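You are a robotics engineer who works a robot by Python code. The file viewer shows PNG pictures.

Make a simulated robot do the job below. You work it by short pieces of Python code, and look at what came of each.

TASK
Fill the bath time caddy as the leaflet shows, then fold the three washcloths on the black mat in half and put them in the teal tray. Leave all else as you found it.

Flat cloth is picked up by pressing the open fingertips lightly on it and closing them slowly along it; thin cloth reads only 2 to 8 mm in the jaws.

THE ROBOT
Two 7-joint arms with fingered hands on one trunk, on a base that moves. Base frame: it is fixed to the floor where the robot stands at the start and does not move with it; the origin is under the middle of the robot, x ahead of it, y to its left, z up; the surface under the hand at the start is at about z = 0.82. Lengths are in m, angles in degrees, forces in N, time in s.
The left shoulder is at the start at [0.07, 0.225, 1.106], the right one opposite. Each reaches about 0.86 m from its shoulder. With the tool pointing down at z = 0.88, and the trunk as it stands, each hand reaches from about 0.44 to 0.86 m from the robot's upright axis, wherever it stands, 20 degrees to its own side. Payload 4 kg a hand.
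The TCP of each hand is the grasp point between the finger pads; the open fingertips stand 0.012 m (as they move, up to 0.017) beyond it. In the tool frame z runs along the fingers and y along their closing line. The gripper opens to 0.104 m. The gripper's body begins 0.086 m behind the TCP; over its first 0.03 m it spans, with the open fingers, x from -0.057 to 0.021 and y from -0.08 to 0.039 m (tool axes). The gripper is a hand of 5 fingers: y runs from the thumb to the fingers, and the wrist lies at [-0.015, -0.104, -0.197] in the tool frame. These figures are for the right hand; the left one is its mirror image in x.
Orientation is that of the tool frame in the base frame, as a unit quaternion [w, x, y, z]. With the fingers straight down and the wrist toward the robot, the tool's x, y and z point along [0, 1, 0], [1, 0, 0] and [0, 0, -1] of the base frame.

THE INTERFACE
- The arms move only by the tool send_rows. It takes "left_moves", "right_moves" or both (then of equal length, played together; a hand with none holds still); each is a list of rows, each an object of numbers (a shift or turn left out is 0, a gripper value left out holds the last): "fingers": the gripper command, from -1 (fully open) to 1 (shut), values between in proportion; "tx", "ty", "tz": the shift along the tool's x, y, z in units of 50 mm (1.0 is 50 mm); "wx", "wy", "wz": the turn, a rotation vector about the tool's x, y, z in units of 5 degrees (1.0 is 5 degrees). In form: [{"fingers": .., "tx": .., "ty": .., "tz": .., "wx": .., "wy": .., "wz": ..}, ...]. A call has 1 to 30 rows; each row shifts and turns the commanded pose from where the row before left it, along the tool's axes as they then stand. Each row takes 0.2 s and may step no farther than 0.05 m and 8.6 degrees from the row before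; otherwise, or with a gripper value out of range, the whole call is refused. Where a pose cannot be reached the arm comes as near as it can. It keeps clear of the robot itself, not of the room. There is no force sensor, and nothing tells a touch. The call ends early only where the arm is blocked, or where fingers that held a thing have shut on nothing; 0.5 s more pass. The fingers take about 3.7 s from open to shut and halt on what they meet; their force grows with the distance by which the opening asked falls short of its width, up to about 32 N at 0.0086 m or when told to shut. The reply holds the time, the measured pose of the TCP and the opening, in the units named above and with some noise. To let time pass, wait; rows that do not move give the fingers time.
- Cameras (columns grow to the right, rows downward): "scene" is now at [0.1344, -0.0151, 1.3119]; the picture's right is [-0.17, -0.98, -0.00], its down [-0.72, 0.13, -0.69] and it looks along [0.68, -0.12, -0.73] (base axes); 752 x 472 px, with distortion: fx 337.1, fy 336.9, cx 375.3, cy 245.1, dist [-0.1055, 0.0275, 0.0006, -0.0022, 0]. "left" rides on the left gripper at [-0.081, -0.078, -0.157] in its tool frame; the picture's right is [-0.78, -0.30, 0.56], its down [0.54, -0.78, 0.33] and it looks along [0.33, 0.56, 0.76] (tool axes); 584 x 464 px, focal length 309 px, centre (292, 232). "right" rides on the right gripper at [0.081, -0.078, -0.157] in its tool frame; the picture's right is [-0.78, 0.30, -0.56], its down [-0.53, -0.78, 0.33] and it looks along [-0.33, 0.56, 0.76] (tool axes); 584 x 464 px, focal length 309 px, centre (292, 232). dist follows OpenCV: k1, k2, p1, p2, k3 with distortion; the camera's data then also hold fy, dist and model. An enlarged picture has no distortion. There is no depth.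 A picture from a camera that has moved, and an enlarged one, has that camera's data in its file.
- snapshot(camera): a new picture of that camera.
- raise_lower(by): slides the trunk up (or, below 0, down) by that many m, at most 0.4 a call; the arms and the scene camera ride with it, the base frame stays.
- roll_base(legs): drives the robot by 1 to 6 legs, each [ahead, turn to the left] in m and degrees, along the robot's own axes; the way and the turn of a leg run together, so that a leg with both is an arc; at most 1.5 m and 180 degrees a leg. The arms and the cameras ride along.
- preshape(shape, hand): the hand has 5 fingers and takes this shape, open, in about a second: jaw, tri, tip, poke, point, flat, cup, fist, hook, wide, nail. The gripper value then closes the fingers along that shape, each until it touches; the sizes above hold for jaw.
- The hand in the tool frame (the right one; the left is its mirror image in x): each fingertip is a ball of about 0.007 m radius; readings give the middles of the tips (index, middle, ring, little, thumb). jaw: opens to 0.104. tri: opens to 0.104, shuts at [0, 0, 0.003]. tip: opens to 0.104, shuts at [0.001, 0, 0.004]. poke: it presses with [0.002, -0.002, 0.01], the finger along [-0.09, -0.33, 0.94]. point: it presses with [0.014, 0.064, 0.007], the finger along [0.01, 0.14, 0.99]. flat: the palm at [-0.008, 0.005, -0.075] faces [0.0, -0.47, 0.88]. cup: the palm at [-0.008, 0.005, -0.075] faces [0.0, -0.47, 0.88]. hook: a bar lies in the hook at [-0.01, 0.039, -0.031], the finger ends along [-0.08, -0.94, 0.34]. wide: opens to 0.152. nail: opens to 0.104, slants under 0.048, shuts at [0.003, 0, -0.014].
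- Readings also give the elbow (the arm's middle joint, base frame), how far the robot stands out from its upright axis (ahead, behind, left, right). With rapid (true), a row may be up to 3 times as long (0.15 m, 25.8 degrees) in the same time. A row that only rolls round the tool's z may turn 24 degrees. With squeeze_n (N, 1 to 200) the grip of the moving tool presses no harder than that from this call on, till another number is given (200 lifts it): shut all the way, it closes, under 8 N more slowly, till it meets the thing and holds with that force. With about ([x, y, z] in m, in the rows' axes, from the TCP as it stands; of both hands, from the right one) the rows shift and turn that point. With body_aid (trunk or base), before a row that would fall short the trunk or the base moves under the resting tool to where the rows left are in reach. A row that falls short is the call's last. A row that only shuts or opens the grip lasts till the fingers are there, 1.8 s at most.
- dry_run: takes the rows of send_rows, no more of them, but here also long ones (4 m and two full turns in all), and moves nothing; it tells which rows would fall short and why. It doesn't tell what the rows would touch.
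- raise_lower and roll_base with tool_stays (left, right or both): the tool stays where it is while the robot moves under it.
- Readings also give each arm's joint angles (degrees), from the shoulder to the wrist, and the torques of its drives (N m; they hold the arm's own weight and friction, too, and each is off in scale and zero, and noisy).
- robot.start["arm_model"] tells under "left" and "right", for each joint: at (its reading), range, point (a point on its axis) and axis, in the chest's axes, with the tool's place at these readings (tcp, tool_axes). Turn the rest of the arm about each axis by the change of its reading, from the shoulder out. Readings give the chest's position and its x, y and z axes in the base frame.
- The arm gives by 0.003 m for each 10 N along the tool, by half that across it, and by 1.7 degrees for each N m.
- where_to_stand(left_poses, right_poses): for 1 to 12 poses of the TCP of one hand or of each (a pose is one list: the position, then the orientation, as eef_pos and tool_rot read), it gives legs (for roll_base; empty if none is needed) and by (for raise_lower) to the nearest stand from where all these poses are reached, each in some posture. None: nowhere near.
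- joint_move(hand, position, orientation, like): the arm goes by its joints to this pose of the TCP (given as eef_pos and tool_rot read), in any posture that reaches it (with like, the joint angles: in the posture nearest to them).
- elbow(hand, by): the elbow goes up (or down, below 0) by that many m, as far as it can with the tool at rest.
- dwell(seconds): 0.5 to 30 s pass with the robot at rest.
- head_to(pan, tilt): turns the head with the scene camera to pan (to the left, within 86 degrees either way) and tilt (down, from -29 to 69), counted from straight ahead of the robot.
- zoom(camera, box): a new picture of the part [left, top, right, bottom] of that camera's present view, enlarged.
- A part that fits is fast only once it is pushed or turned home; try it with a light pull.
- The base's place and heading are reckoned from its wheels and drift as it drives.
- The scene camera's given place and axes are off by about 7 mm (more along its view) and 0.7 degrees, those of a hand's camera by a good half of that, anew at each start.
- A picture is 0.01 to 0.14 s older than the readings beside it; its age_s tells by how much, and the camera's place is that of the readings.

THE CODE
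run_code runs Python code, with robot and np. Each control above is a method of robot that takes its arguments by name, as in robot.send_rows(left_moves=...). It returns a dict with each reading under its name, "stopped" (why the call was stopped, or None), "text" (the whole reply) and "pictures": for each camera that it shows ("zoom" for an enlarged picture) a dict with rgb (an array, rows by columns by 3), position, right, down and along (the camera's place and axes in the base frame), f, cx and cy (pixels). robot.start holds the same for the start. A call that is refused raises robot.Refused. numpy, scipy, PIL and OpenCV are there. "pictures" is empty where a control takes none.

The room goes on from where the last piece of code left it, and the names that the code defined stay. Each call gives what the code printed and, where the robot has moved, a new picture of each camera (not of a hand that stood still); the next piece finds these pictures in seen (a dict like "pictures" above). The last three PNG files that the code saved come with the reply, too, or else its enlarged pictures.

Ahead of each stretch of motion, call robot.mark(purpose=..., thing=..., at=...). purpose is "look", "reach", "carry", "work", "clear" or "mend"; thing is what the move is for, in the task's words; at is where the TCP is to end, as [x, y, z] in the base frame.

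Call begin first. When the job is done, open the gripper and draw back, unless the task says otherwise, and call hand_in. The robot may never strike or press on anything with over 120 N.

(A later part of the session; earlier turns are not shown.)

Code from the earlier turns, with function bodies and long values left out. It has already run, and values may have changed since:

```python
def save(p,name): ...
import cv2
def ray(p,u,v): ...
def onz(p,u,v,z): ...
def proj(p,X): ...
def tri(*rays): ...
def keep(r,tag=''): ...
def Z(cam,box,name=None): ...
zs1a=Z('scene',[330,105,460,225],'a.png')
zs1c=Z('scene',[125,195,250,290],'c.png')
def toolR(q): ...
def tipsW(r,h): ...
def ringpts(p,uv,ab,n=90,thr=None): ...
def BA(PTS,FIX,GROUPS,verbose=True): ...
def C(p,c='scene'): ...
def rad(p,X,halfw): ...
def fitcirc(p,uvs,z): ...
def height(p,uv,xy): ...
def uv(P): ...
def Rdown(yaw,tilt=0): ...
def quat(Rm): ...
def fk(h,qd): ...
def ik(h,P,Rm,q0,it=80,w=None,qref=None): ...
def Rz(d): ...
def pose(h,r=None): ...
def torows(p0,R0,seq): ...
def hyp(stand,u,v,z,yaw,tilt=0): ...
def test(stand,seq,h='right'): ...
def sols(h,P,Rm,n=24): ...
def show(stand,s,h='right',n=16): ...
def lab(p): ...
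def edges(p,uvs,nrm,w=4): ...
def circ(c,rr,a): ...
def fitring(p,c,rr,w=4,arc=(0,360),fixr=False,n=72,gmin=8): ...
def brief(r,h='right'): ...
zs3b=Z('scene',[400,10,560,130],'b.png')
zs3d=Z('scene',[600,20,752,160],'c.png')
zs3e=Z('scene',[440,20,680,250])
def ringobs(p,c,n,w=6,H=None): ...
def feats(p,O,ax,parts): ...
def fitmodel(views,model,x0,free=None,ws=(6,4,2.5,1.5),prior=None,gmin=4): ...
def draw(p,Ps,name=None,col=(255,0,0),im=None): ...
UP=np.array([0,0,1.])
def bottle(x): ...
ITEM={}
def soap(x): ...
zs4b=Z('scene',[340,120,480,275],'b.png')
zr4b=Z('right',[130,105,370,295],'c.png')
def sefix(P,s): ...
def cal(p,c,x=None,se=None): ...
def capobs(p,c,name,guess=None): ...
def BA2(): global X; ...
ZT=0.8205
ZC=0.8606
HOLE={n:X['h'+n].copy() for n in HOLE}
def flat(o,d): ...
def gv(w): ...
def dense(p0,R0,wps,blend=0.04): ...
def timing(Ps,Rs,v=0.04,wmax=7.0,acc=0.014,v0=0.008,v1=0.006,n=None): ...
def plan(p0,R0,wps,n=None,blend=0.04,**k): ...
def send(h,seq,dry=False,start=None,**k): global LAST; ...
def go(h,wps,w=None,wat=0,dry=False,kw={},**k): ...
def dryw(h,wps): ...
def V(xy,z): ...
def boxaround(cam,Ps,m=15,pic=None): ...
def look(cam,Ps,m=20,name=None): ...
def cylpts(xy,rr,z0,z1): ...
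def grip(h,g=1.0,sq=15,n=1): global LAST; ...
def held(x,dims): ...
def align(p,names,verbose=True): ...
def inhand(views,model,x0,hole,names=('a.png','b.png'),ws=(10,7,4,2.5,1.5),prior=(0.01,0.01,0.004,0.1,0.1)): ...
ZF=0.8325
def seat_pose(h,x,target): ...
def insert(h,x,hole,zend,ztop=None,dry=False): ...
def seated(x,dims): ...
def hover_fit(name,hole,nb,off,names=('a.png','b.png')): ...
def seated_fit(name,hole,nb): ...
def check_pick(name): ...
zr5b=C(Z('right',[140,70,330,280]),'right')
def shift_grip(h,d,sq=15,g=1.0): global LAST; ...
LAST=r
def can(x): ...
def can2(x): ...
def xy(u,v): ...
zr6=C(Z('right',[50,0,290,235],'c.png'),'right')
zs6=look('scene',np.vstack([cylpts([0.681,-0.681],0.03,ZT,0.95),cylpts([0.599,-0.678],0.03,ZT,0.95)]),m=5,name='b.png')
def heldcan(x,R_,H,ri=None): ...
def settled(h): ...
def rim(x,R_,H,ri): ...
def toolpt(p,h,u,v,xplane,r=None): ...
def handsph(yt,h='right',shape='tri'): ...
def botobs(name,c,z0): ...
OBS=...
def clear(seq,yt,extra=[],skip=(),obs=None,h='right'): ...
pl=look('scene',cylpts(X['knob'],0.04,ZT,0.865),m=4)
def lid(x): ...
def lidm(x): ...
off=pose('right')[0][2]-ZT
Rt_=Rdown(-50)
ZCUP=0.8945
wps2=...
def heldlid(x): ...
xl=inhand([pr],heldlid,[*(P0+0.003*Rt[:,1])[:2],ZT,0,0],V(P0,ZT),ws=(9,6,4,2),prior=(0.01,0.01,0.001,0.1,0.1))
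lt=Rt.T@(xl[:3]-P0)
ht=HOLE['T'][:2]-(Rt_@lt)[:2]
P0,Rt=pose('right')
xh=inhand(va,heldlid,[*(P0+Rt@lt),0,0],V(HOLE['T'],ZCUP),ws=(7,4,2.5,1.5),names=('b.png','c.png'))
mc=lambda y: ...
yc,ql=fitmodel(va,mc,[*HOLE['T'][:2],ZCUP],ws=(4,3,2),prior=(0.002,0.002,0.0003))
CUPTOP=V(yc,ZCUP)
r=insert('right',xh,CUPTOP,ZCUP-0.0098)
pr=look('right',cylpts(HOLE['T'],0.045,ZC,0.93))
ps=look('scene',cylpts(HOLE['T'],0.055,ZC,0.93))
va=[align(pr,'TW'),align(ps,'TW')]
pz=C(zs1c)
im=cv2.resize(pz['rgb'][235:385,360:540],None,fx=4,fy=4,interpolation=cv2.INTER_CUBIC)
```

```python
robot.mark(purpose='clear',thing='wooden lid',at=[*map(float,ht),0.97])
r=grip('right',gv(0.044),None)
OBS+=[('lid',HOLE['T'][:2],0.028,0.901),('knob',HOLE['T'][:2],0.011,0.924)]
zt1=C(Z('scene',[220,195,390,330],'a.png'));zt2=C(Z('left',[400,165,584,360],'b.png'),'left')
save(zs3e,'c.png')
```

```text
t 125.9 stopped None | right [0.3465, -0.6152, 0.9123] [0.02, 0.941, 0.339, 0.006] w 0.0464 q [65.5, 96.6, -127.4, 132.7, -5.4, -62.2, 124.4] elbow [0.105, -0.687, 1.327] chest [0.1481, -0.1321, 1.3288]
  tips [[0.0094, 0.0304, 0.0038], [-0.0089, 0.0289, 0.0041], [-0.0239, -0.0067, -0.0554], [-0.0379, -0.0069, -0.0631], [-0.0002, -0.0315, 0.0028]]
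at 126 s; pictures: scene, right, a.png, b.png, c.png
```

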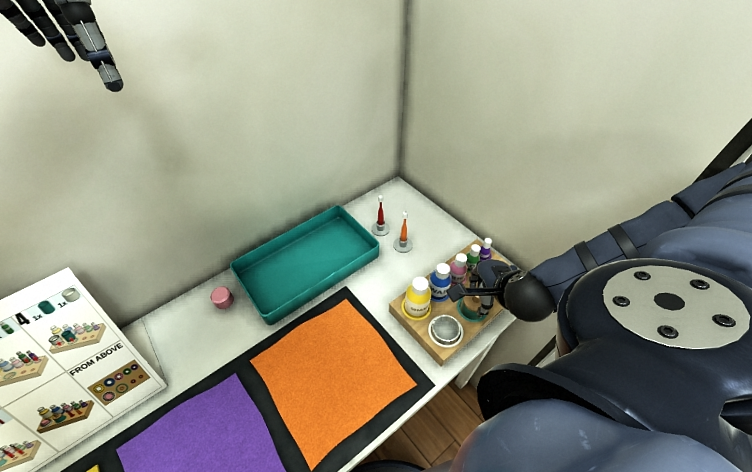

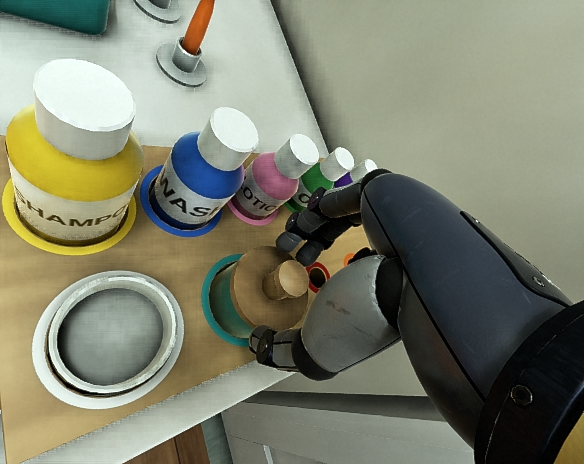

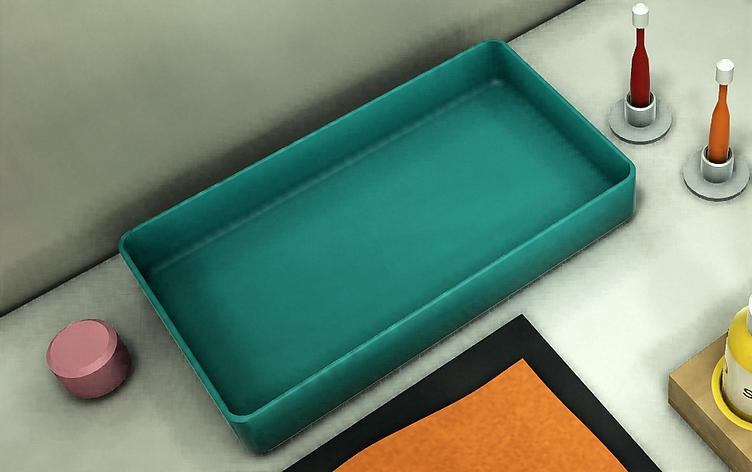

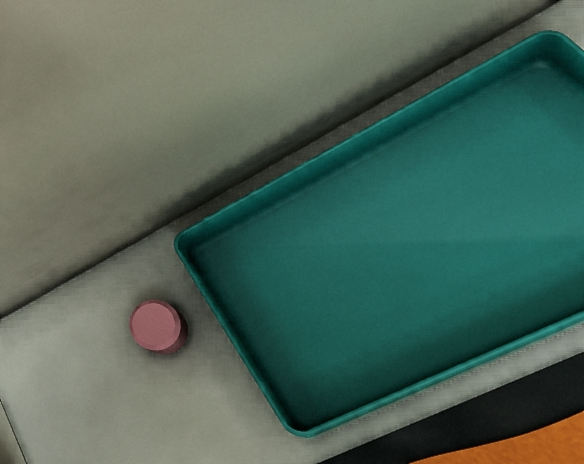

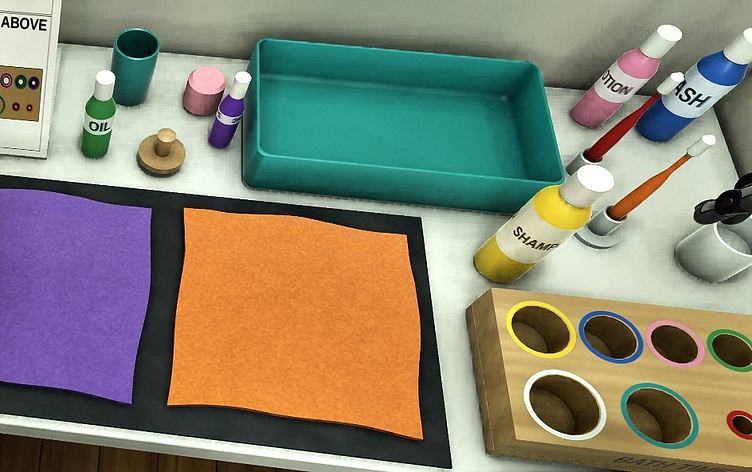

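```python
z3e=C(zs3e);TR={}
for n,obs in dict(BL=[(zt1,120,241),(zt2,176,242),(z3e,259,40)],FL=[(zt1,236,419),(zt2,299,435),(z3e,259,154)],BR=[(zt1,495,41),(zt2,551,31),(z3e,540,64)],FR=[(zt1,634,170)]).items():
    if len(obs)>1:
        P,e=tri(*[ray(*o) for o in obs]);TR[n]=P;print(n,P,uv(P),np.round(e,4))
TR['FR']=onz(zt1,634,170,np.mean([p[2] for p in TR.values()]));print(TR['FR'],uv(TR['FR']))
x,ql=fitmodel([zt1,zt2,zr5b],soap,[0.8055,-0.256,0.023,0.0355],ws=(5,3,2));print(x,ql,uv(x))
```

```text
BL [ 0.8493 -0.3181  0.8706] [ 0.8882 -0.1837] [0.0004 0.0002 0.0004]
FL [ 0.6723 -0.2917  0.8679] [ 0.7092 -0.1848] [0.0017 0.0021 0.0012]
BR [ 0.8007 -0.6374  0.8707] [ 0.8892 -0.5066] [0.0024 0.0027 0.0038]
[ 0.6235 -0.6095  0.8697] [ 0.7098 -0.5063]
[ 0.8081 -0.2548  0.023   0.0337] 0.643312101910828 [ 0.8376 -0.1274]
at 126 s; pictures: none, as the robot has not moved
```

```python
ITEM['soap']=np.array([0.8060,-0.2562,0.023,0.035])
Rs=Rdown(18);ps0=ITEM['soap'][:2]+0.003*Rs[:2,1];zs_=ZT+0.035-0.0048;p0,R0_=pose('right')
wps=[(V(p0,0.96),R0_,0.02),(V(xy(0.45,-0.585),1.0),Rdown(-45),0.03),(V(xy(0.56,-0.57),1.005),Rdown(-28),0.05),(V(xy(0.70,-0.33),0.975),Rdown(0),0.1),(V(ps0,0.93),Rs,0.045),(V(ps0,zs_),Rs)]
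print(clear(plan(*pose('right'),wps,v=0.01),0.03,skip=('lid','knob','cup')));d=go('right',wps,dry=True,v=0.045);print(d)
robot.mark(purpose='reach',thing='pink soap',at=[*map(float,ps0),float(zs_)])
def soapm(x): return np.array([x[0],x[1],ZT]),UP,[('cyl',0.023,0.004,0.027),('arc',0.023,0.001,-70,70),('arc',0.023,x[2]-0.004,-80,80),('arc',0.019,x[2],-90,90)]
if d.startswith('every'):
    r=go('right',wps,w=0.068,wat=8,v=0.045,v1=0.004);print(r['right_fingertips'])
    pr=look('right',cylpts(ITEM['soap'],0.04,ZT,0.87));ps=look('scene',cylpts(ITEM['soap'],0.05,ZT,0.88),name='b.png')
    x,ql=fitmodel([pr],soapm,[*ITEM['soap'][:2],0.035],ws=(9,6,4,2),gmin=2);draw(pr,[feats(pr,*soapm(x))[0],tipsW(r,'right')],'a.png')
    print(x,ql,'in tool',pose('right')[1].T@(V(x,ZT+x[2])-pose('right')[0]))
```

```text
{}
every row is in reach
t 130.8 stopped None | right [0.8083, -0.2544, 0.8498] [0.003, 0.588, 0.809, 0.0] w 0.0693 q [62.0, 8.5, -91.2, 46.9, 54.9, -32.6, 26.9] elbow [0.464, -0.44, 1.171] chest [0.1483, -0.132, 1.3254]
  err mm [-0.6  0.9 -0.9] deg [-0.2  -0.28 -0.02] rows 22
[[0.0093, 0.0416, 0.0038], [-0.0098, 0.0415, 0.0042], [-0.0247, -0.0066, -0.0552], [-0.037, -0.0081, -0.0623], [0.0002, -0.0433, 0.0025]]
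[ 0.8063 -0.2572  0.0339] 0.581081081081081 in tool [-0.0021 -0.0027 -0.0046]
at 131 s; pictures: scene, right, b.png, a.png
```

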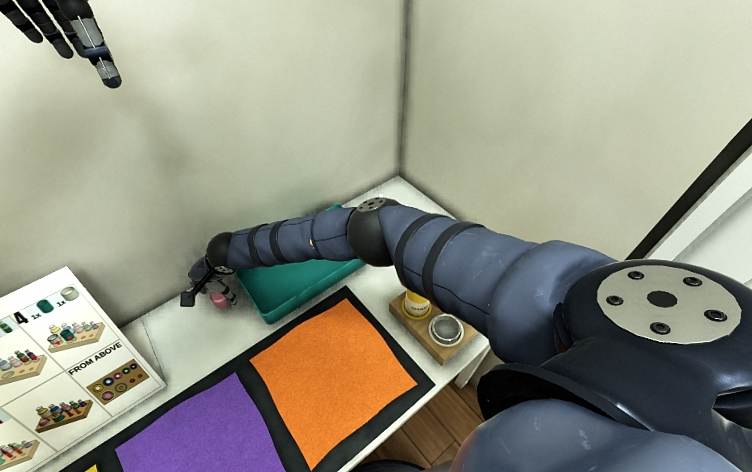

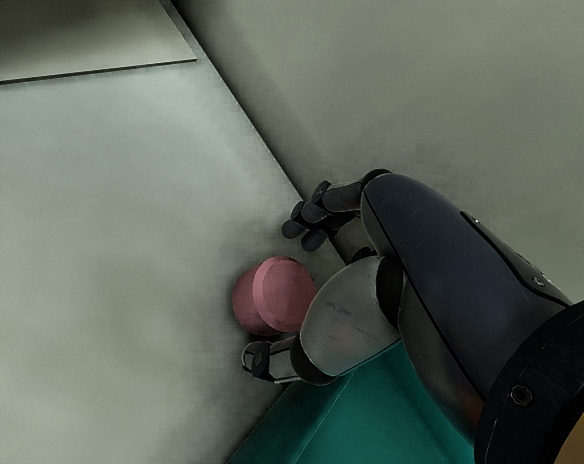

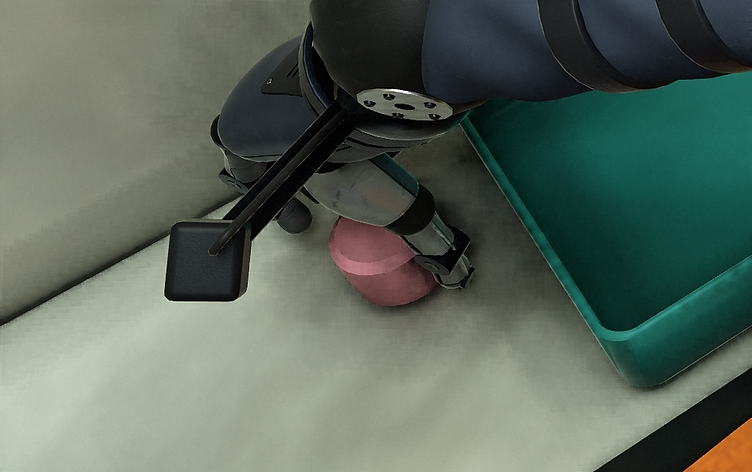

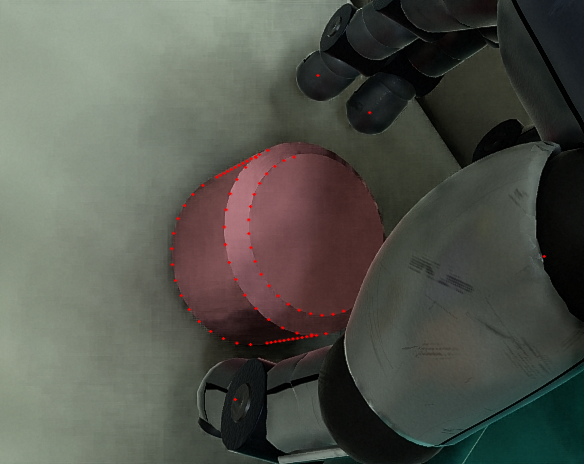

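```python
r=robot.send_rows(right_moves=[dict(tx=-0.036,tz=0.008)]);LAST=r
r=grip('right',1,12);off=pose('right')[0][2]-ZT;p0,_=pose('right')
pr=look('right',cylpts(ITEM['soap'],0.04,ZT,0.87))
def heldsoap(x):
    ax=np.array([x[3],x[4],1.]);ax/=np.linalg.norm(ax)
    return np.array(x[:3]),ax,[('cyl',0.023,0.004,0.027),('arc',0.023,0.001,-70,70),('arc',0.023,0.030,-80,80),('arc',0.019,0.034,-90,90)]
P0,Rt=pose('right')
xl=inhand([pr],heldsoap,[*(P0-0.003*Rt[:,1])[:2],ZT,0,0],V(P0,ZT),ws=(9,6,4,2),prior=(0.01,0.01,0.001,0.1,0.1))
lt=Rt.T@(xl[:3]-P0);print(lt)
ZD=0.875;Rw=Rdown(-45);hw=HOLE['W'][:2]-(Rw@lt)[:2]
ex=[[0.012*np.cos(a),-0.003+0.012*np.sin(a),off-0.011,0.012] for a in np.linspace(0,6.28,9)]
wps2=[(V(p0,0.93),Rs,0.04),(V(xy(0.60,-0.28),0.935),Rdown(-15),0.08),(V(xy(0.435,-0.385),0.918),Rdown(-42),0.04),(V(hw,ZD+0.010+off),Rw)]
print(clear(plan(*pose('right'),wps2+[(V(hw,0.855+off),Rw)],v=0.01),0.027,ex),clear([[V(hw,0.855+off),Rw]],0.036));d=go('right',wps2,dry=True);print(d)
```

```text
t 133.3 stopped None | right [0.8084, -0.2561, 0.8495] [0.003, 0.588, 0.809, 0.0] w 0.0376 q [62.0, 8.6, -91.2, 47.0, 55.0, -32.6, 26.8] elbow [0.464, -0.441, 1.171] chest [0.1483, -0.1319, 1.3254]
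  tips [[0.0091, 0.0247, 0.0046], [-0.0084, 0.025, 0.0042], [-0.0247, -0.0063, -0.0601], [-0.0365, -0.008, -0.0658], [0.0003, -0.0287, 0.0025]]
foot [ 0.8074 -0.2552  0.8232] off hole mm [-1.   0.9  2.7] lean deg [-0.45 -0.01] q 0.81
[ 0.0013 -0.0008  0.0263]
{'yellow': (0.009, 59), 'yellowcap': (0.019, 60), 'dish': (-0.021, 64), 'cup': (0.022, 64), 'lid': (0.017, 64), 'knob': (0.013, 64)} {'yellow': (0.01, 0), 'yellowcap': (0.02, 0), 'blue': (0.019, 0), 'dish': (-0.001, 0), 'cup': (0.021, 0), 'lid': (0.017, 0), 'knob': (0.013, 0)}
every row is in reach
at 133 s; pictures: scene, right, a.png
```

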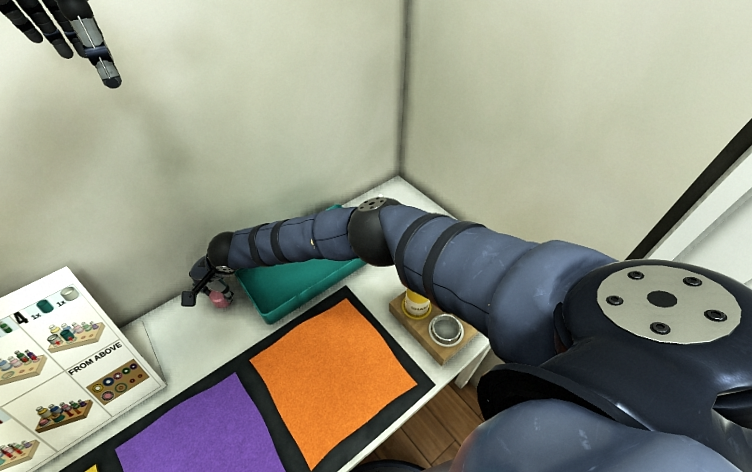

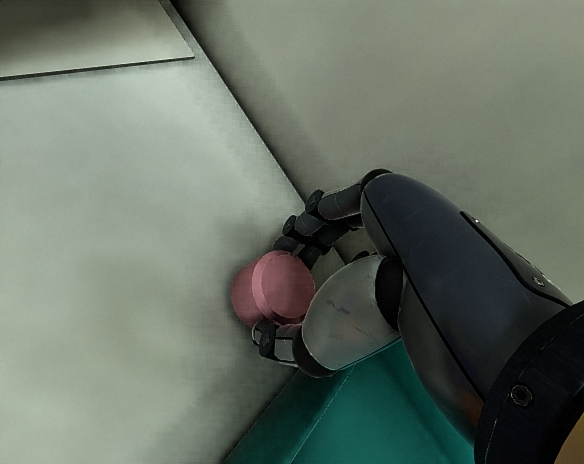

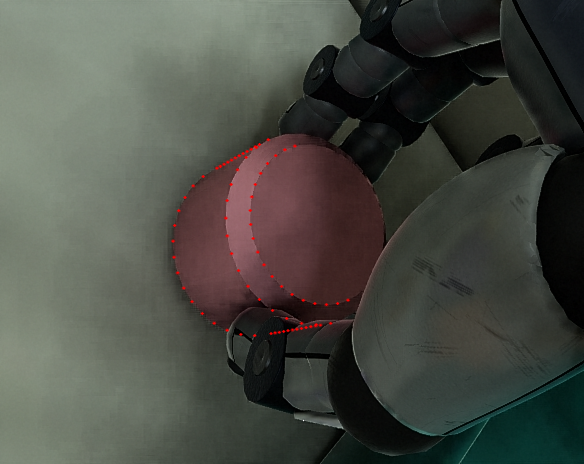

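```python
Rw=Rdown(-52);hw=HOLE['W'][:2]-(Rw@np.array([0,-0.0015,0]))[:2]
wps2=[(V(p0,0.93),Rs,0.04),(V(xy(0.60,-0.27),0.935),Rdown(-18),0.08),(V(xy(0.425,-0.375),0.916),Rdown(-52),0.035),(V(xy(0.432,-0.455),0.915),Rw,0.01),(V(hw,ZD+0.009+off),Rw)]
print(clear(plan(*pose('right'),wps2+[(V(hw,0.855+off),Rw)],v=0.01),0.027,ex,skip=('dish',)),clear([[V(hw,0.855+off),Rw]],0.036));d=go('right',wps2,dry=True);print(d)
robot.mark(purpose='carry',thing='pink soap',at=[*map(float,hw),float(0.855+off)])
if d.startswith('every'):
    r=go('right',wps2,v=0.04);print(r['right_fingertips'])
    pr=look('right',cylpts(HOLE['W'],0.045,ZC,0.93));ps=look('scene',cylpts(HOLE['W'],0.055,ZC,0.93))
    va=[align(pr,'WY'),align(ps,'WY')];P0,Rt=pose('right')
    xh=inhand(va,heldsoap,[*(P0+Rt@np.array([0,-0.0015,off-0.001])),0,0],V(HOLE['W'],ZD),ws=(7,4,2.5,1.5),prior=(0.01,0.01,0.001,0.03,0.03))
```

```text
{'yellow': (0.015, 66), 'cup': (0.019, 66), 'lid': (0.016, 66), 'knob': (0.016, 66)} {'yellow': (0.013, 0), 'yellowcap': (0.024, 0), 'blue': (0.017, 0), 'dish': (-0.001, 0), 'cup': (0.017, 0), 'lid': (0.014, 0), 'knob': (0.016, 0)}
every row is in reach
t 137.6 stopped None | right [0.3656, -0.5351, 0.9144] [-0.002, 0.945, 0.327, -0.003] w 0.0376 q [35.3, 83.3, -95.6, 139.8, 1.3, -80.5, 126.2] elbow [0.162, -0.692, 1.277] chest [0.1483, -0.1324, 1.3257]
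  err mm [ 1.8 -1.7  1.4] deg [0.1  0.4  0.17] rows 19
[[0.0091, 0.0247, 0.0046], [-0.0084, 0.025, 0.0042], [-0.0243, -0.0042, -0.0663], [-0.0364, -0.0049, -0.0709], [0.0009, -0.0285, 0.0032]]
  ring offs [('W', [0.6, 1.3], 0.59), ('Y', [0.4, 1.5], 0.48)]
  ring offs [('W', [0.1, -0.3], 0.78), ('Y', [0.1, -0.3], 0.37)]
foot [ 0.3659 -0.5322  0.8871] off hole mm [ 3.   0.  12.1] lean deg [-0.27 -0.47] q 0.73
at 138 s; pictures: scene, right, a.png, b.png
```

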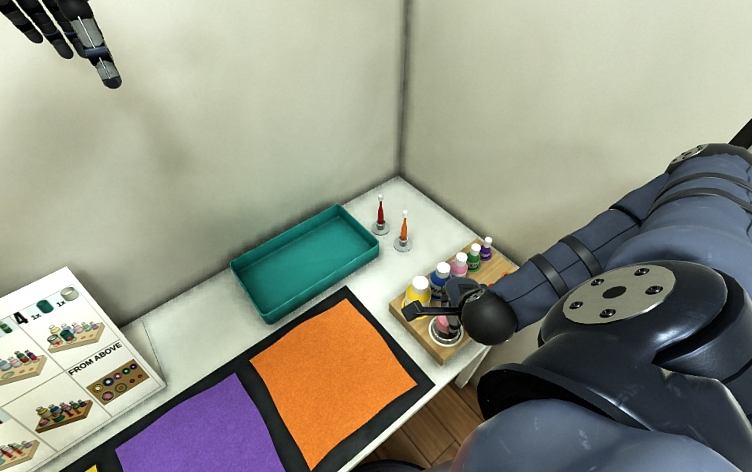

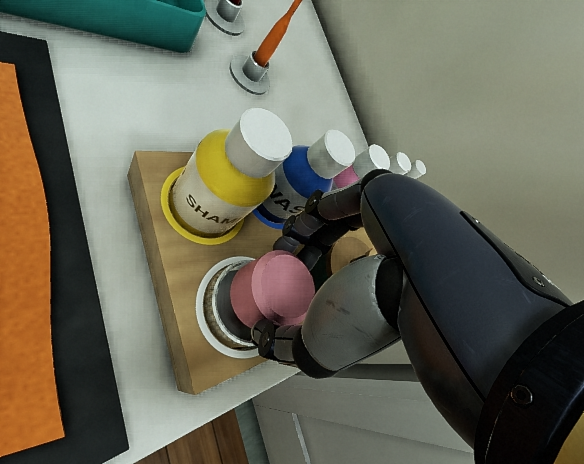

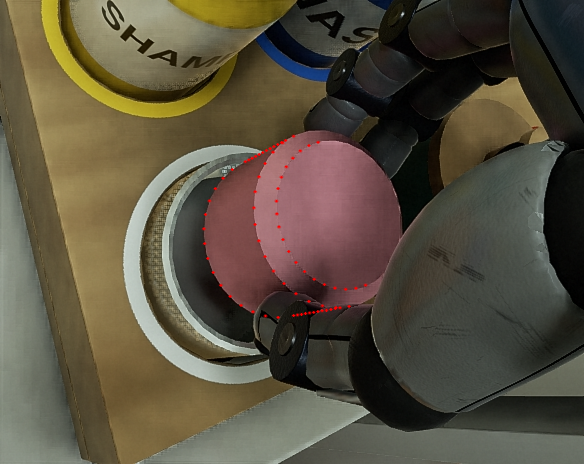

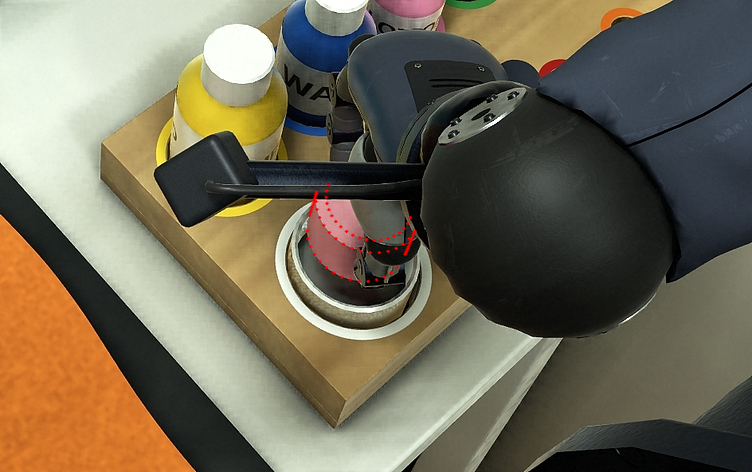

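```python
xh[3:]=0
r=insert('right',xh,V(HOLE['W'],ZD),0.858)
pr=look('right',cylpts(HOLE['W'],0.045,ZC,0.90),name='a.png')
robot.mark(purpose='clear',thing='pink soap',at=[*map(float,hw),0.92])
r=grip('right',gv(0.056),None)
pr=look('right',cylpts(HOLE['W'],0.045,ZC,0.90));ps=look('scene',cylpts(HOLE['W'],0.055,ZC,0.90))
va=[align(pr,'WY'),align(ps,'WY')]
def seatsoap(x): O,ax,pa=heldsoap(x);return O,ax,[pa[2],pa[3],('arc',0.023,0.030,80,130),('arc',0.023,0.030,-130,-80)]
xs=inhand(va,seatsoap,[*HOLE['W'][:2],0.855,0,0],V(HOLE['W'],0.855),ws=(7,4,2.5,1.5),prior=(0.01,0.01,0.003,0.03,0.03),names=('b.png','c.png'))
```

```text
t 139.1 stopped None | right [0.3622, -0.5347, 0.8862] [0.0, 0.945, 0.327, -0.003] w 0.0376 q [32.6, 80.0, -96.9, 135.3, -2.2, -79.5, 128.9] elbow [0.17, -0.689, 1.26] chest [0.1481, -0.132, 1.3258]
  err mm [-0.4  0.4  0.9] deg [-0.22 -0.07  0.  ] rows 6
t 140.6 stopped None | right [0.3619, -0.5349, 0.8857] [-0.001, 0.945, 0.327, -0.004] w 0.057 q [32.6, 80.0, -96.9, 135.2, -2.1, -79.4, 128.9] elbow [0.169, -0.689, 1.26] chest [0.1482, -0.1321, 1.3257]
  tips [[0.007, 0.0353, 0.0046], [-0.0091, 0.0358, 0.0046], [-0.0244, -0.0072, -0.0566], [-0.0357, -0.0094, -0.0634], [0.0005, -0.0358, 0.0028]]
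  ring offs [('W', [0.9, 1.1], 0.56), ('Y', [0.6, 1.3], 0.41)]
  ring offs [('W', [0.0, -0.2], 0.61), ('Y', [0.1, -0.1], 0.5)]
foot [ 0.3619 -0.531   0.8572] off hole mm [-1.   1.2  2.2] lean deg [-0.32 -0.08] q 0.77
at 141 s; pictures: scene, right, a.png, b.png, c.png
```

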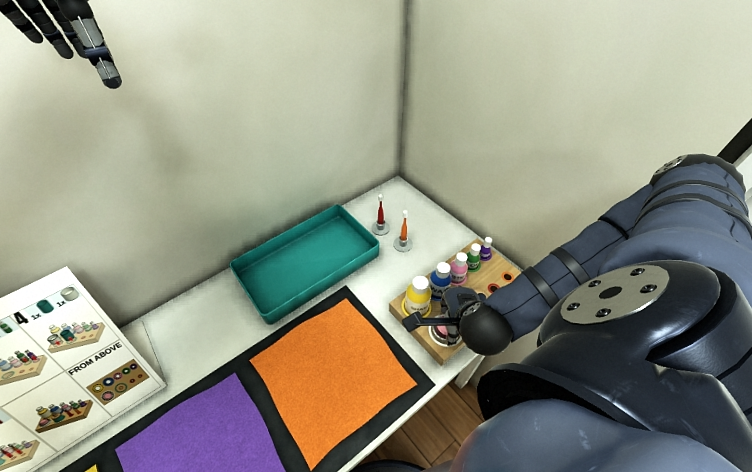

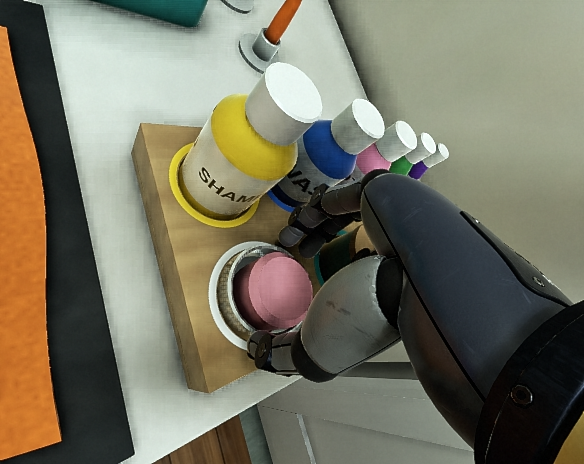

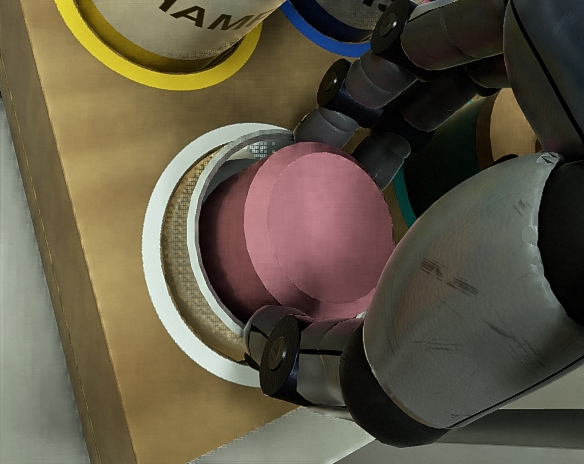

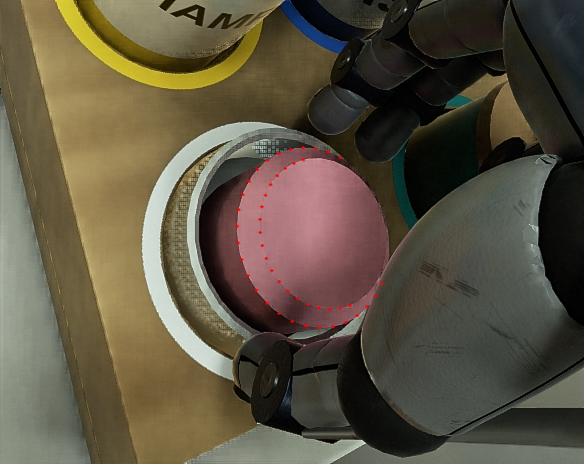

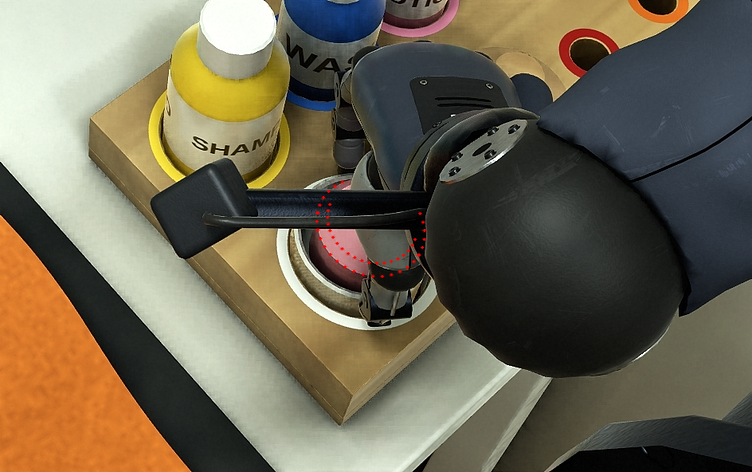

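```python
OBS.append(('soap',HOLE['W'][:2],0.023,0.891))
def brush(x): # head centre xy (at z .937), lean, r head, z0,z1 head, r neck, r handle
    ax=np.array([x[2],x[3],1.]);ax/=np.linalg.norm(ax);O=np.array([x[0],x[1],0.937])
    return O,ax,[('cyl',x[4],x[5]+0.002,x[6]-0.002),('arc',x[4],x[5],-60,60),('arc',x[4],x[6],-50,50),('cyl',x[7],-0.028,-0.016),('cyl',x[8],-0.078,-0.064)]
vs=[zs6,zr6,C(zs4b),C(zr4b,'right'),C(zs1a)];BR={}
for n,c in(('orange',(0.5976,-0.6772)),('red',(0.6815,-0.6815))):
    vv=vs if n=='orange' else [zs6,C(zs4b),C(zr4b,'right'),C(zs1a),C(zs3d)]
    x,ql=fitmodel(vv,brush,[*c,0,0,0.007,-0.008,0.007,0.0035,0.008],ws=(6,4,3,2),gmin=3);BR[n]=x;print(n,x,ql)
def stand(x): return np.array([x[0],x[1],ZT]),UP,[('arc',x[2],x[3],-110,110),('arc',x[4],x[5],-100,100),('arc',x[6],x[5],-70,70)]
ST={}
for n,c in(('orange',(0.5985,-0.678)),('red',(0.681,-0.681))):
    x,ql=fitmodel([zs6,C(zs4b),C(zr4b,'right')],stand,[*c,0.025,0.003,0.012,0.025,0.010],ws=(5,3,2),gmin=2);ST[n]=x;print('stand',n,x,ql)
for p,nm in((zs6,'a.png'),(zr6,'b.png')): draw(p,[feats(p,*brush(BR[n]))[0] for n in BR]+[feats(p,*stand(ST[n]))[0] for n in ST],nm)
```

```text
orange [ 0.5992 -0.6789  0.0004 -0.0002  0.0061 -0.0069  0.0073  0.0029  0.0077] 0.8410041841004184
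red [ 0.6827 -0.6822 -0.0035  0.0021  0.0061 -0.0069  0.0072  0.0029  0.0077] 0.9395833333333333
stand orange [ 0.5996 -0.6792  0.026   0.0037  0.0109  0.027   0.0108] 0.8852459016393442
stand red [ 0.6829 -0.6823  0.026   0.0043  0.0109  0.0276  0.0109] 0.9175824175824175
at 141 s; pictures: a.png, b.png
```

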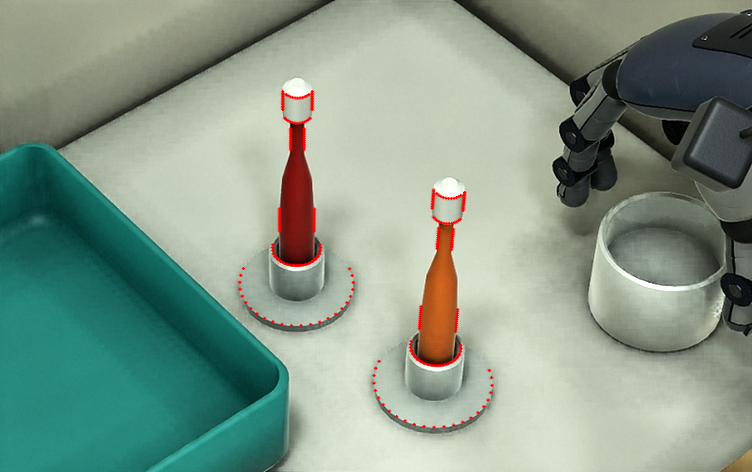

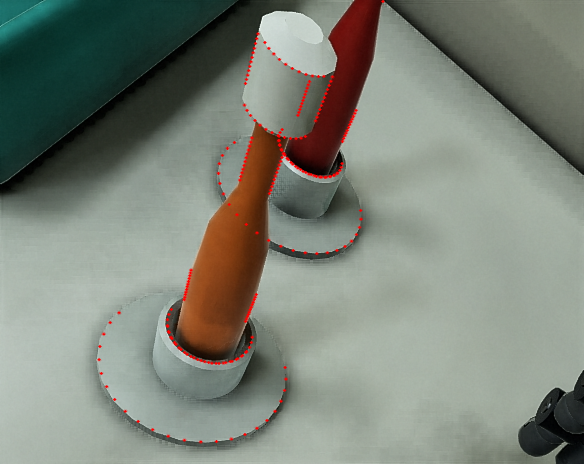

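```python
prof=[]
for z in np.arange(0.852,0.915,0.006):
    m=lambda y:(np.array([BR['red'][0]+y[1]*0.7,BR['red'][1]+y[1]*0.7,0]),UP,[('cyl',y[0],z-0.0015,z+0.0015)])
    y,ql=fitmodel([zs6],m,[0.007 if z<0.9 else 0.004,0],ws=(6,4,2));prof.append((round(z,3),round(y[0],4)))
print(prof)
OBS=[o for o in OBS if o[0] not in('bR','bO')]
oR=('bR',BR['red'][:2],0.008,0.948);oO=('bO',BR['orange'][:2],0.008,0.948)
zg=0.8865
for yaw in(-9,-30,-45,-55): print(yaw,clear([[V(BR['red'],zg),Rdown(yaw)]],0.025,obs=OBS+[oO]))
for yaw in(0,-9,-20,-30):
    print('R',yaw,clear([[V(HOLE['R'],zg+0.008),Rdown(yaw)]],0.022),'O',clear([[V(HOLE['O'],zg+0.008),Rdown(yaw)]],0.022,obs=OBS+[('bR',HOLE['R'][:2],0.008,0.956)]))
```

```text
[(np.float64(0.852), np.float64(0.0087)), (np.float64(0.858), np.float64(0.0077)), (np.float64(0.864), np.float64(0.0078)), (np.float64(0.87), np.float64(0.0076)), (np.float64(0.876), np.float64(0.0073)), (np.float64(0.882), np.float64(0.007)), (np.float64(0.888), np.float64(0.0066)), (np.float64(0.894), np.float64(0.0059)), (np.float64(0.9), np.float64(0.0045)), (np.float64(0.906), np.float64(0.0031)), (np.float64(0.912), np.float64(0.003))]
-9 {'bO': (-0.0, 0)}
-30 {'bO': (0.014, 0)}
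-45 {}
-55 {}
R 0 {'green': (0.022, 0)} O {'wallR': (0.011, 0)}
R -9 {'green': (0.022, 0)} O {}
R -20 {'green': (0.023, 0)} O {}
R -30 {'green': (0.022, 0)} O {}
at 141 s; pictures: none, as the robot has not moved
```

```python
Rr=Rdown(-45);zg=0.8805;cR=BR['red'][:2]+[-0.0003,0];pr_=cR+0.0005*Rr[:2,1];p0,R0_=pose('right')
wps=[(V(p0,0.918),R0_,0.018),(V(xy(0.425,-0.375),0.92),Rdown(-52),0.03),(V(xy(0.60,-0.35),0.965),Rdown(-35),0.07),(V(pr_,1.0),Rr,0.035),(V(pr_,0.965),Rr)]
print(clear(plan(*pose('right'),wps,v=0.01),0.036,obs=OBS+[oO,oR]));d=go('right',wps+[(V(pr_,zg),Rr)],dry=True);print(d)
robot.mark(purpose='reach',thing='red toothbrush',at=[*map(float,pr_),zg])
def brushtop(x): return np.array([x[0],x[1],0.937]),UP,[('cyl',0.0061,-0.005,0.005),('arc',0.0061,-0.007,-60,60),('cyl',0.003,-0.028,-0.016),('cyl',0.0077,-0.078,-0.064)]
if d.startswith('every'):
    r=go('right',wps,w=0.036,wat=9,v=0.04);print(r['right_fingertips'])
    pr=look('right',cylpts(cR,0.03,ZT,0.97))
    x,ql=fitmodel([pr],brushtop,cR,ws=(9,6,4,2),gmin=2);draw(pr,[feats(pr,*brushtop(x))[0],tipsW(r,'right')],'a.png')
    print(x,ql,'in tool',pose('right')[1].T@(V(x,0.937)-pose('right')[0]))
```

```text
{'yellow': (0.011, 4), 'yellowcap': (0.02, 5), 'blue': (0.017, 0), 'dish': (0.008, 0), 'cup': (0.018, 0), 'lid': (0.016, 0), 'knob': (0.019, 0), 'soap': (0.004, 0), 'bR': (0.023, 59)}
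every row is in reach
t 144.6 stopped None | right [0.6828, -0.6831, 0.9668] [0.001, 0.924, 0.383, 0.002] w 0.035 q [63.2, 59.8, -79.3, 80.9, 42.4, -58.6, 71.9] elbow [0.301, -0.663, 1.246] chest [0.1483, -0.1322, 1.3249]
  err mm [ 0.1 -0.5  1.8] deg [-0.02 -0.26  0.03] rows 18
[[0.0079, 0.0256, 0.0037], [-0.0086, 0.0249, 0.0041], [-0.0248, -0.0067, -0.055], [-0.0369, -0.0086, -0.0607], [0.0004, -0.0262, 0.0037]]
[ 0.6817 -0.6827] 0.7058823529411765 in tool [-0.0006 -0.0012  0.0298]
at 145 s; pictures: scene, right, a.png
```

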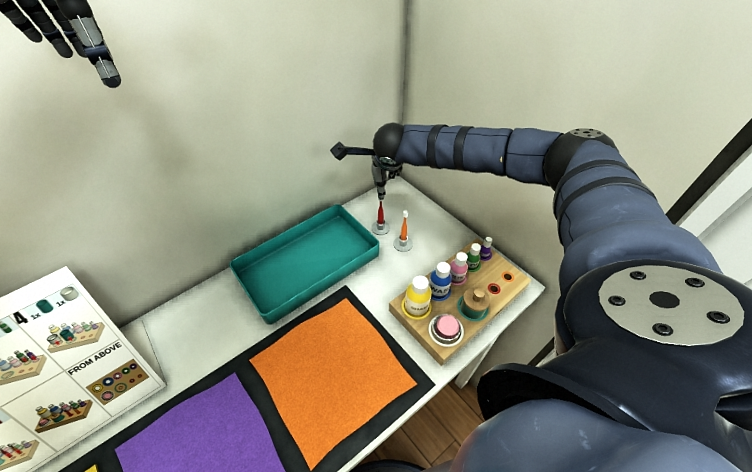

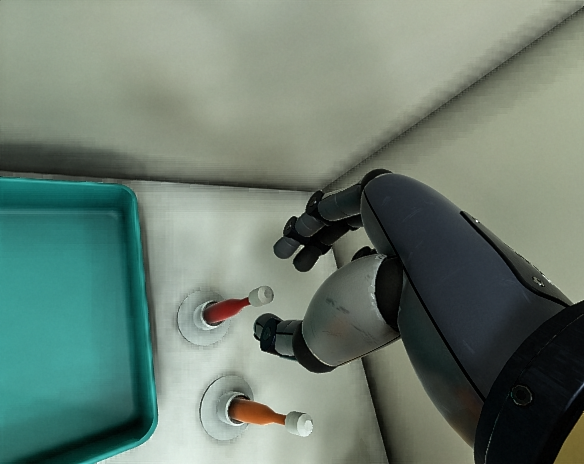

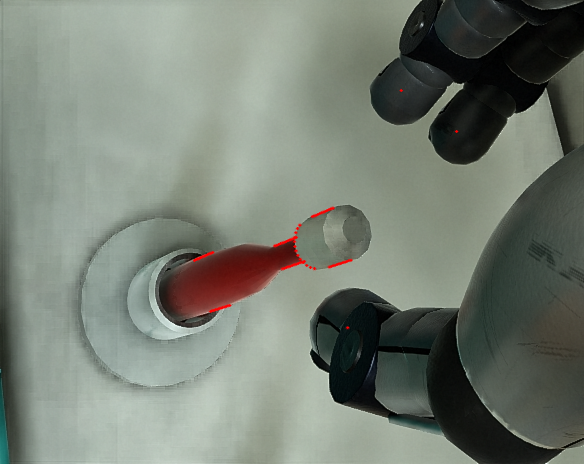

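```python
cR=np.array([0.6819,-0.6826]);pr_=cR-0.0003*Rr[:2,1]
r=go('right',[(V(pr_,zg+0.001),Rr)],v=0.022,v1=0.004)
pr=look('right',cylpts(cR,0.03,ZT,0.93));ps=look('scene',cylpts(cR,0.05,ZT,0.97))
def brushlow(x): return np.array([x[0],x[1],0.937]),UP,[('cyl',0.0077,-0.082,-0.066),('cyl',0.0068,-0.056,-0.05),('cyl',0.003,-0.028,-0.022)]
x,ql=fitmodel([pr,ps],brushlow,cR,ws=(6,4,2),gmin=2,prior=(0.002,0.002));draw(pr,[feats(pr,*brushlow(x))[0],tipsW(r,'right')],'a.png');draw(ps,[feats(ps,*brushtop(x))[0]],'b.png')
print(x,ql,'in tool',pose('right')[1].T@(V(x,0.877)-pose('right')[0]))
```

```text
t 146.5 stopped None | right [0.6816, -0.6824, 0.8821] [0.001, 0.924, 0.383, 0.002] w 0.035 q [55.3, 53.8, -79.9, 70.9, 36.5, -49.7, 76.1] elbow [0.314, -0.644, 1.208] chest [0.1482, -0.1321, 1.3249]
  err mm [-0.1 -0.   0.6] deg [-0.02 -0.26  0.03] rows 6
[ 0.6816 -0.6804] 0.5 in tool [ 0.0014 -0.0015  0.0051]
at 147 s; pictures: scene, right, a.png, b.png
```

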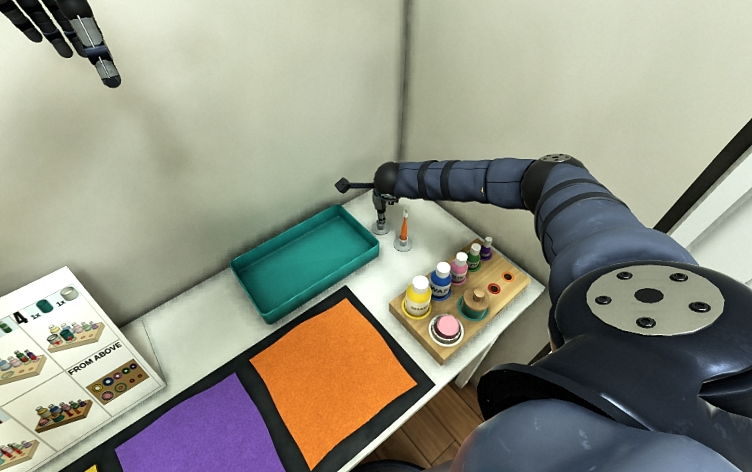

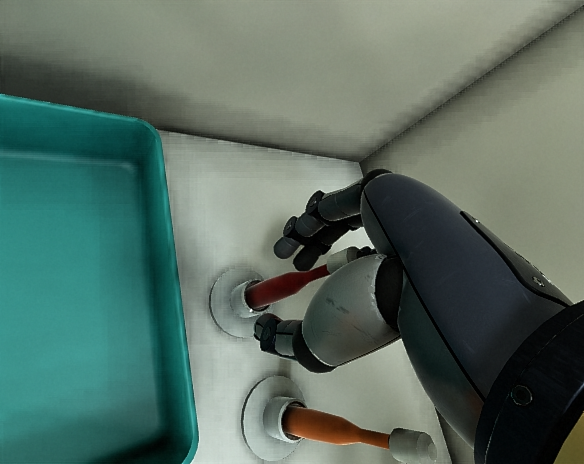

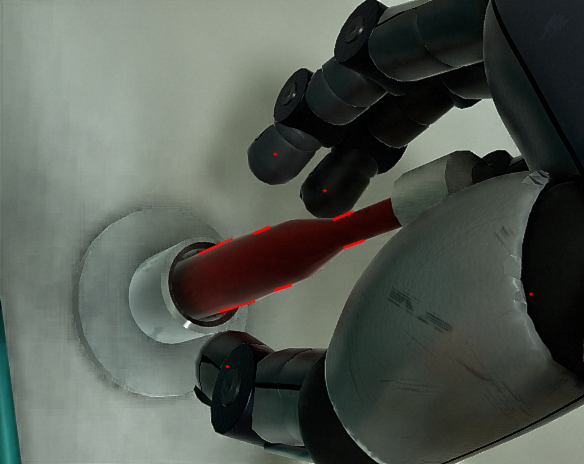

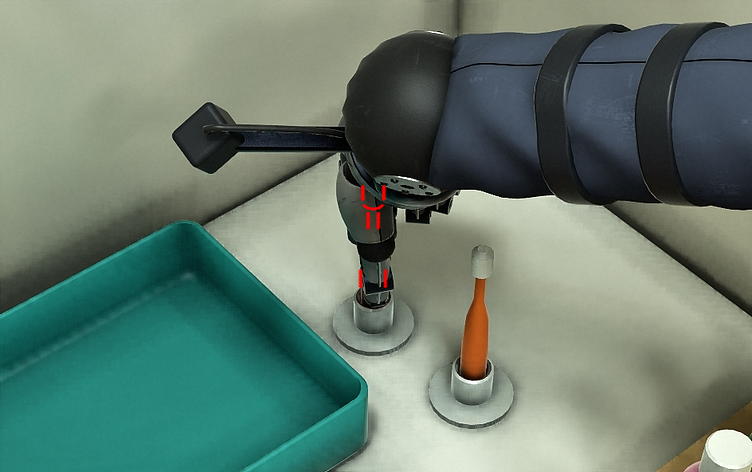

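```python
r=grip('right',1,8)
pr=look('right',cylpts(cR,0.03,ZT,0.93),name='a.png');ps=look('scene',cylpts(cR,0.05,ZT,0.97),name='b.png')
```

```text
t 148.4 stopped None | right [0.6815, -0.6825, 0.8823] [0.001, 0.924, 0.383, 0.002] w 0.0053 q [55.3, 53.8, -79.9, 71.0, 36.5, -49.7, 76.1] elbow [0.314, -0.644, 1.208] chest [0.1482, -0.1321, 1.3249]
  tips [[0.0087, 0.0084, 0.0044], [-0.0079, 0.0097, 0.0043], [-0.0262, -0.0074, -0.0599], [-0.0362, -0.0077, -0.0657], [-0.0001, -0.0121, 0.0026]]
at 148 s; pictures: scene, right, a.png, b.png
```

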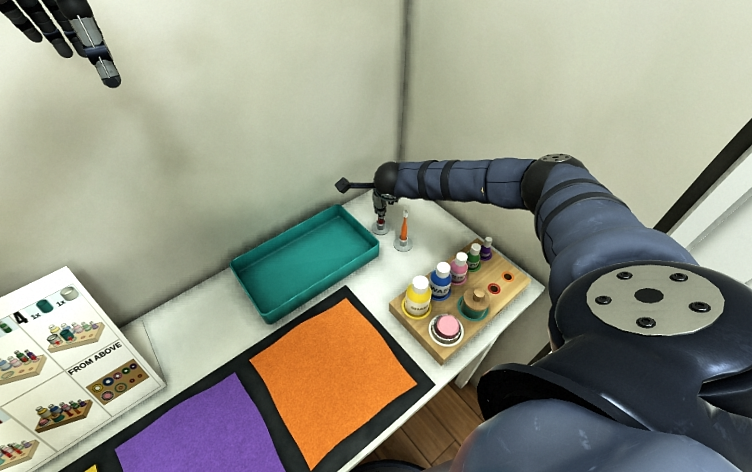

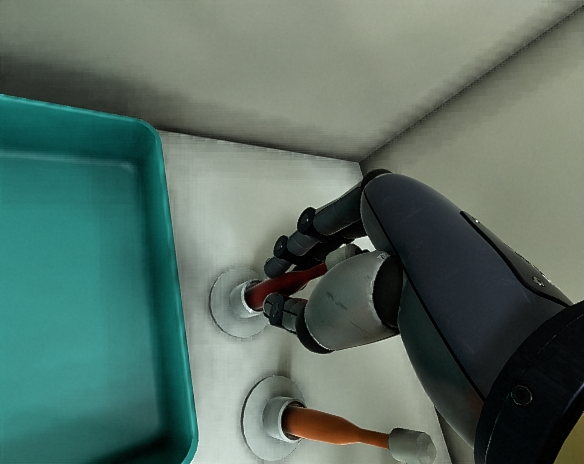

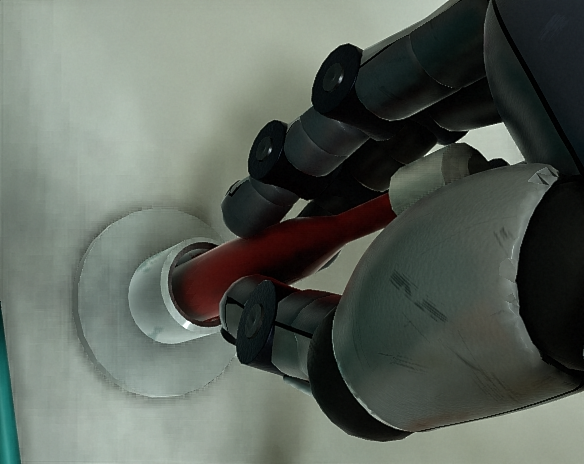

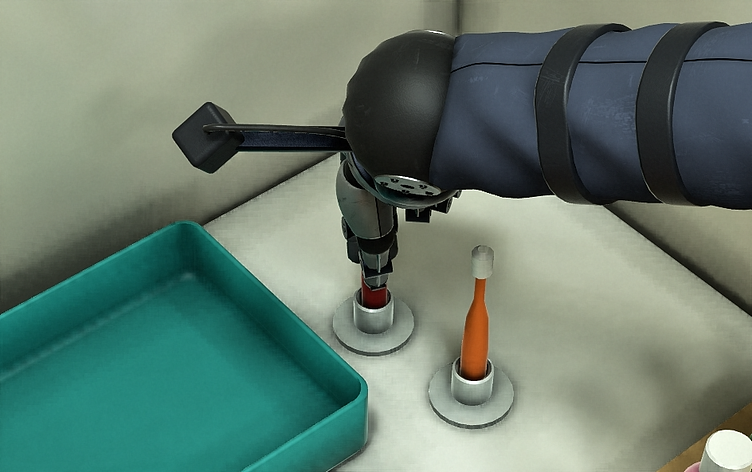

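```python
p0,R0_=pose('right');off=p0[2]-0.8245
robot.mark(purpose='carry',thing='red toothbrush',at=[*map(float,HOLE['R'][:2]),float(ZF+off)])
r=go('right',[(V(p0,p0[2]+0.04),R0_)],v=0.012,v0=0.005,v1=0.008)
pr=look('right',cylpts(cR,0.03,ZT,0.95),name='a.png');ps=look('scene',cylpts(cR,0.05,ZT,0.97),name='b.png')
```

```text
t 149.8 stopped None | right [0.6807, -0.683, 0.9226] [0.002, 0.924, 0.383, 0.003] w 0.0059 q [59.0, 57.2, -80.2, 76.4, 39.1, -53.8, 74.7] elbow [0.306, -0.6549, 1.229] chest [0.1482, -0.1321, 1.3267]
  err mm [-0.8 -0.5  0.3] deg [-0.06 -0.15 -0.  ] rows 4
at 150 s; pictures: scene, right, a.png, b.png
```

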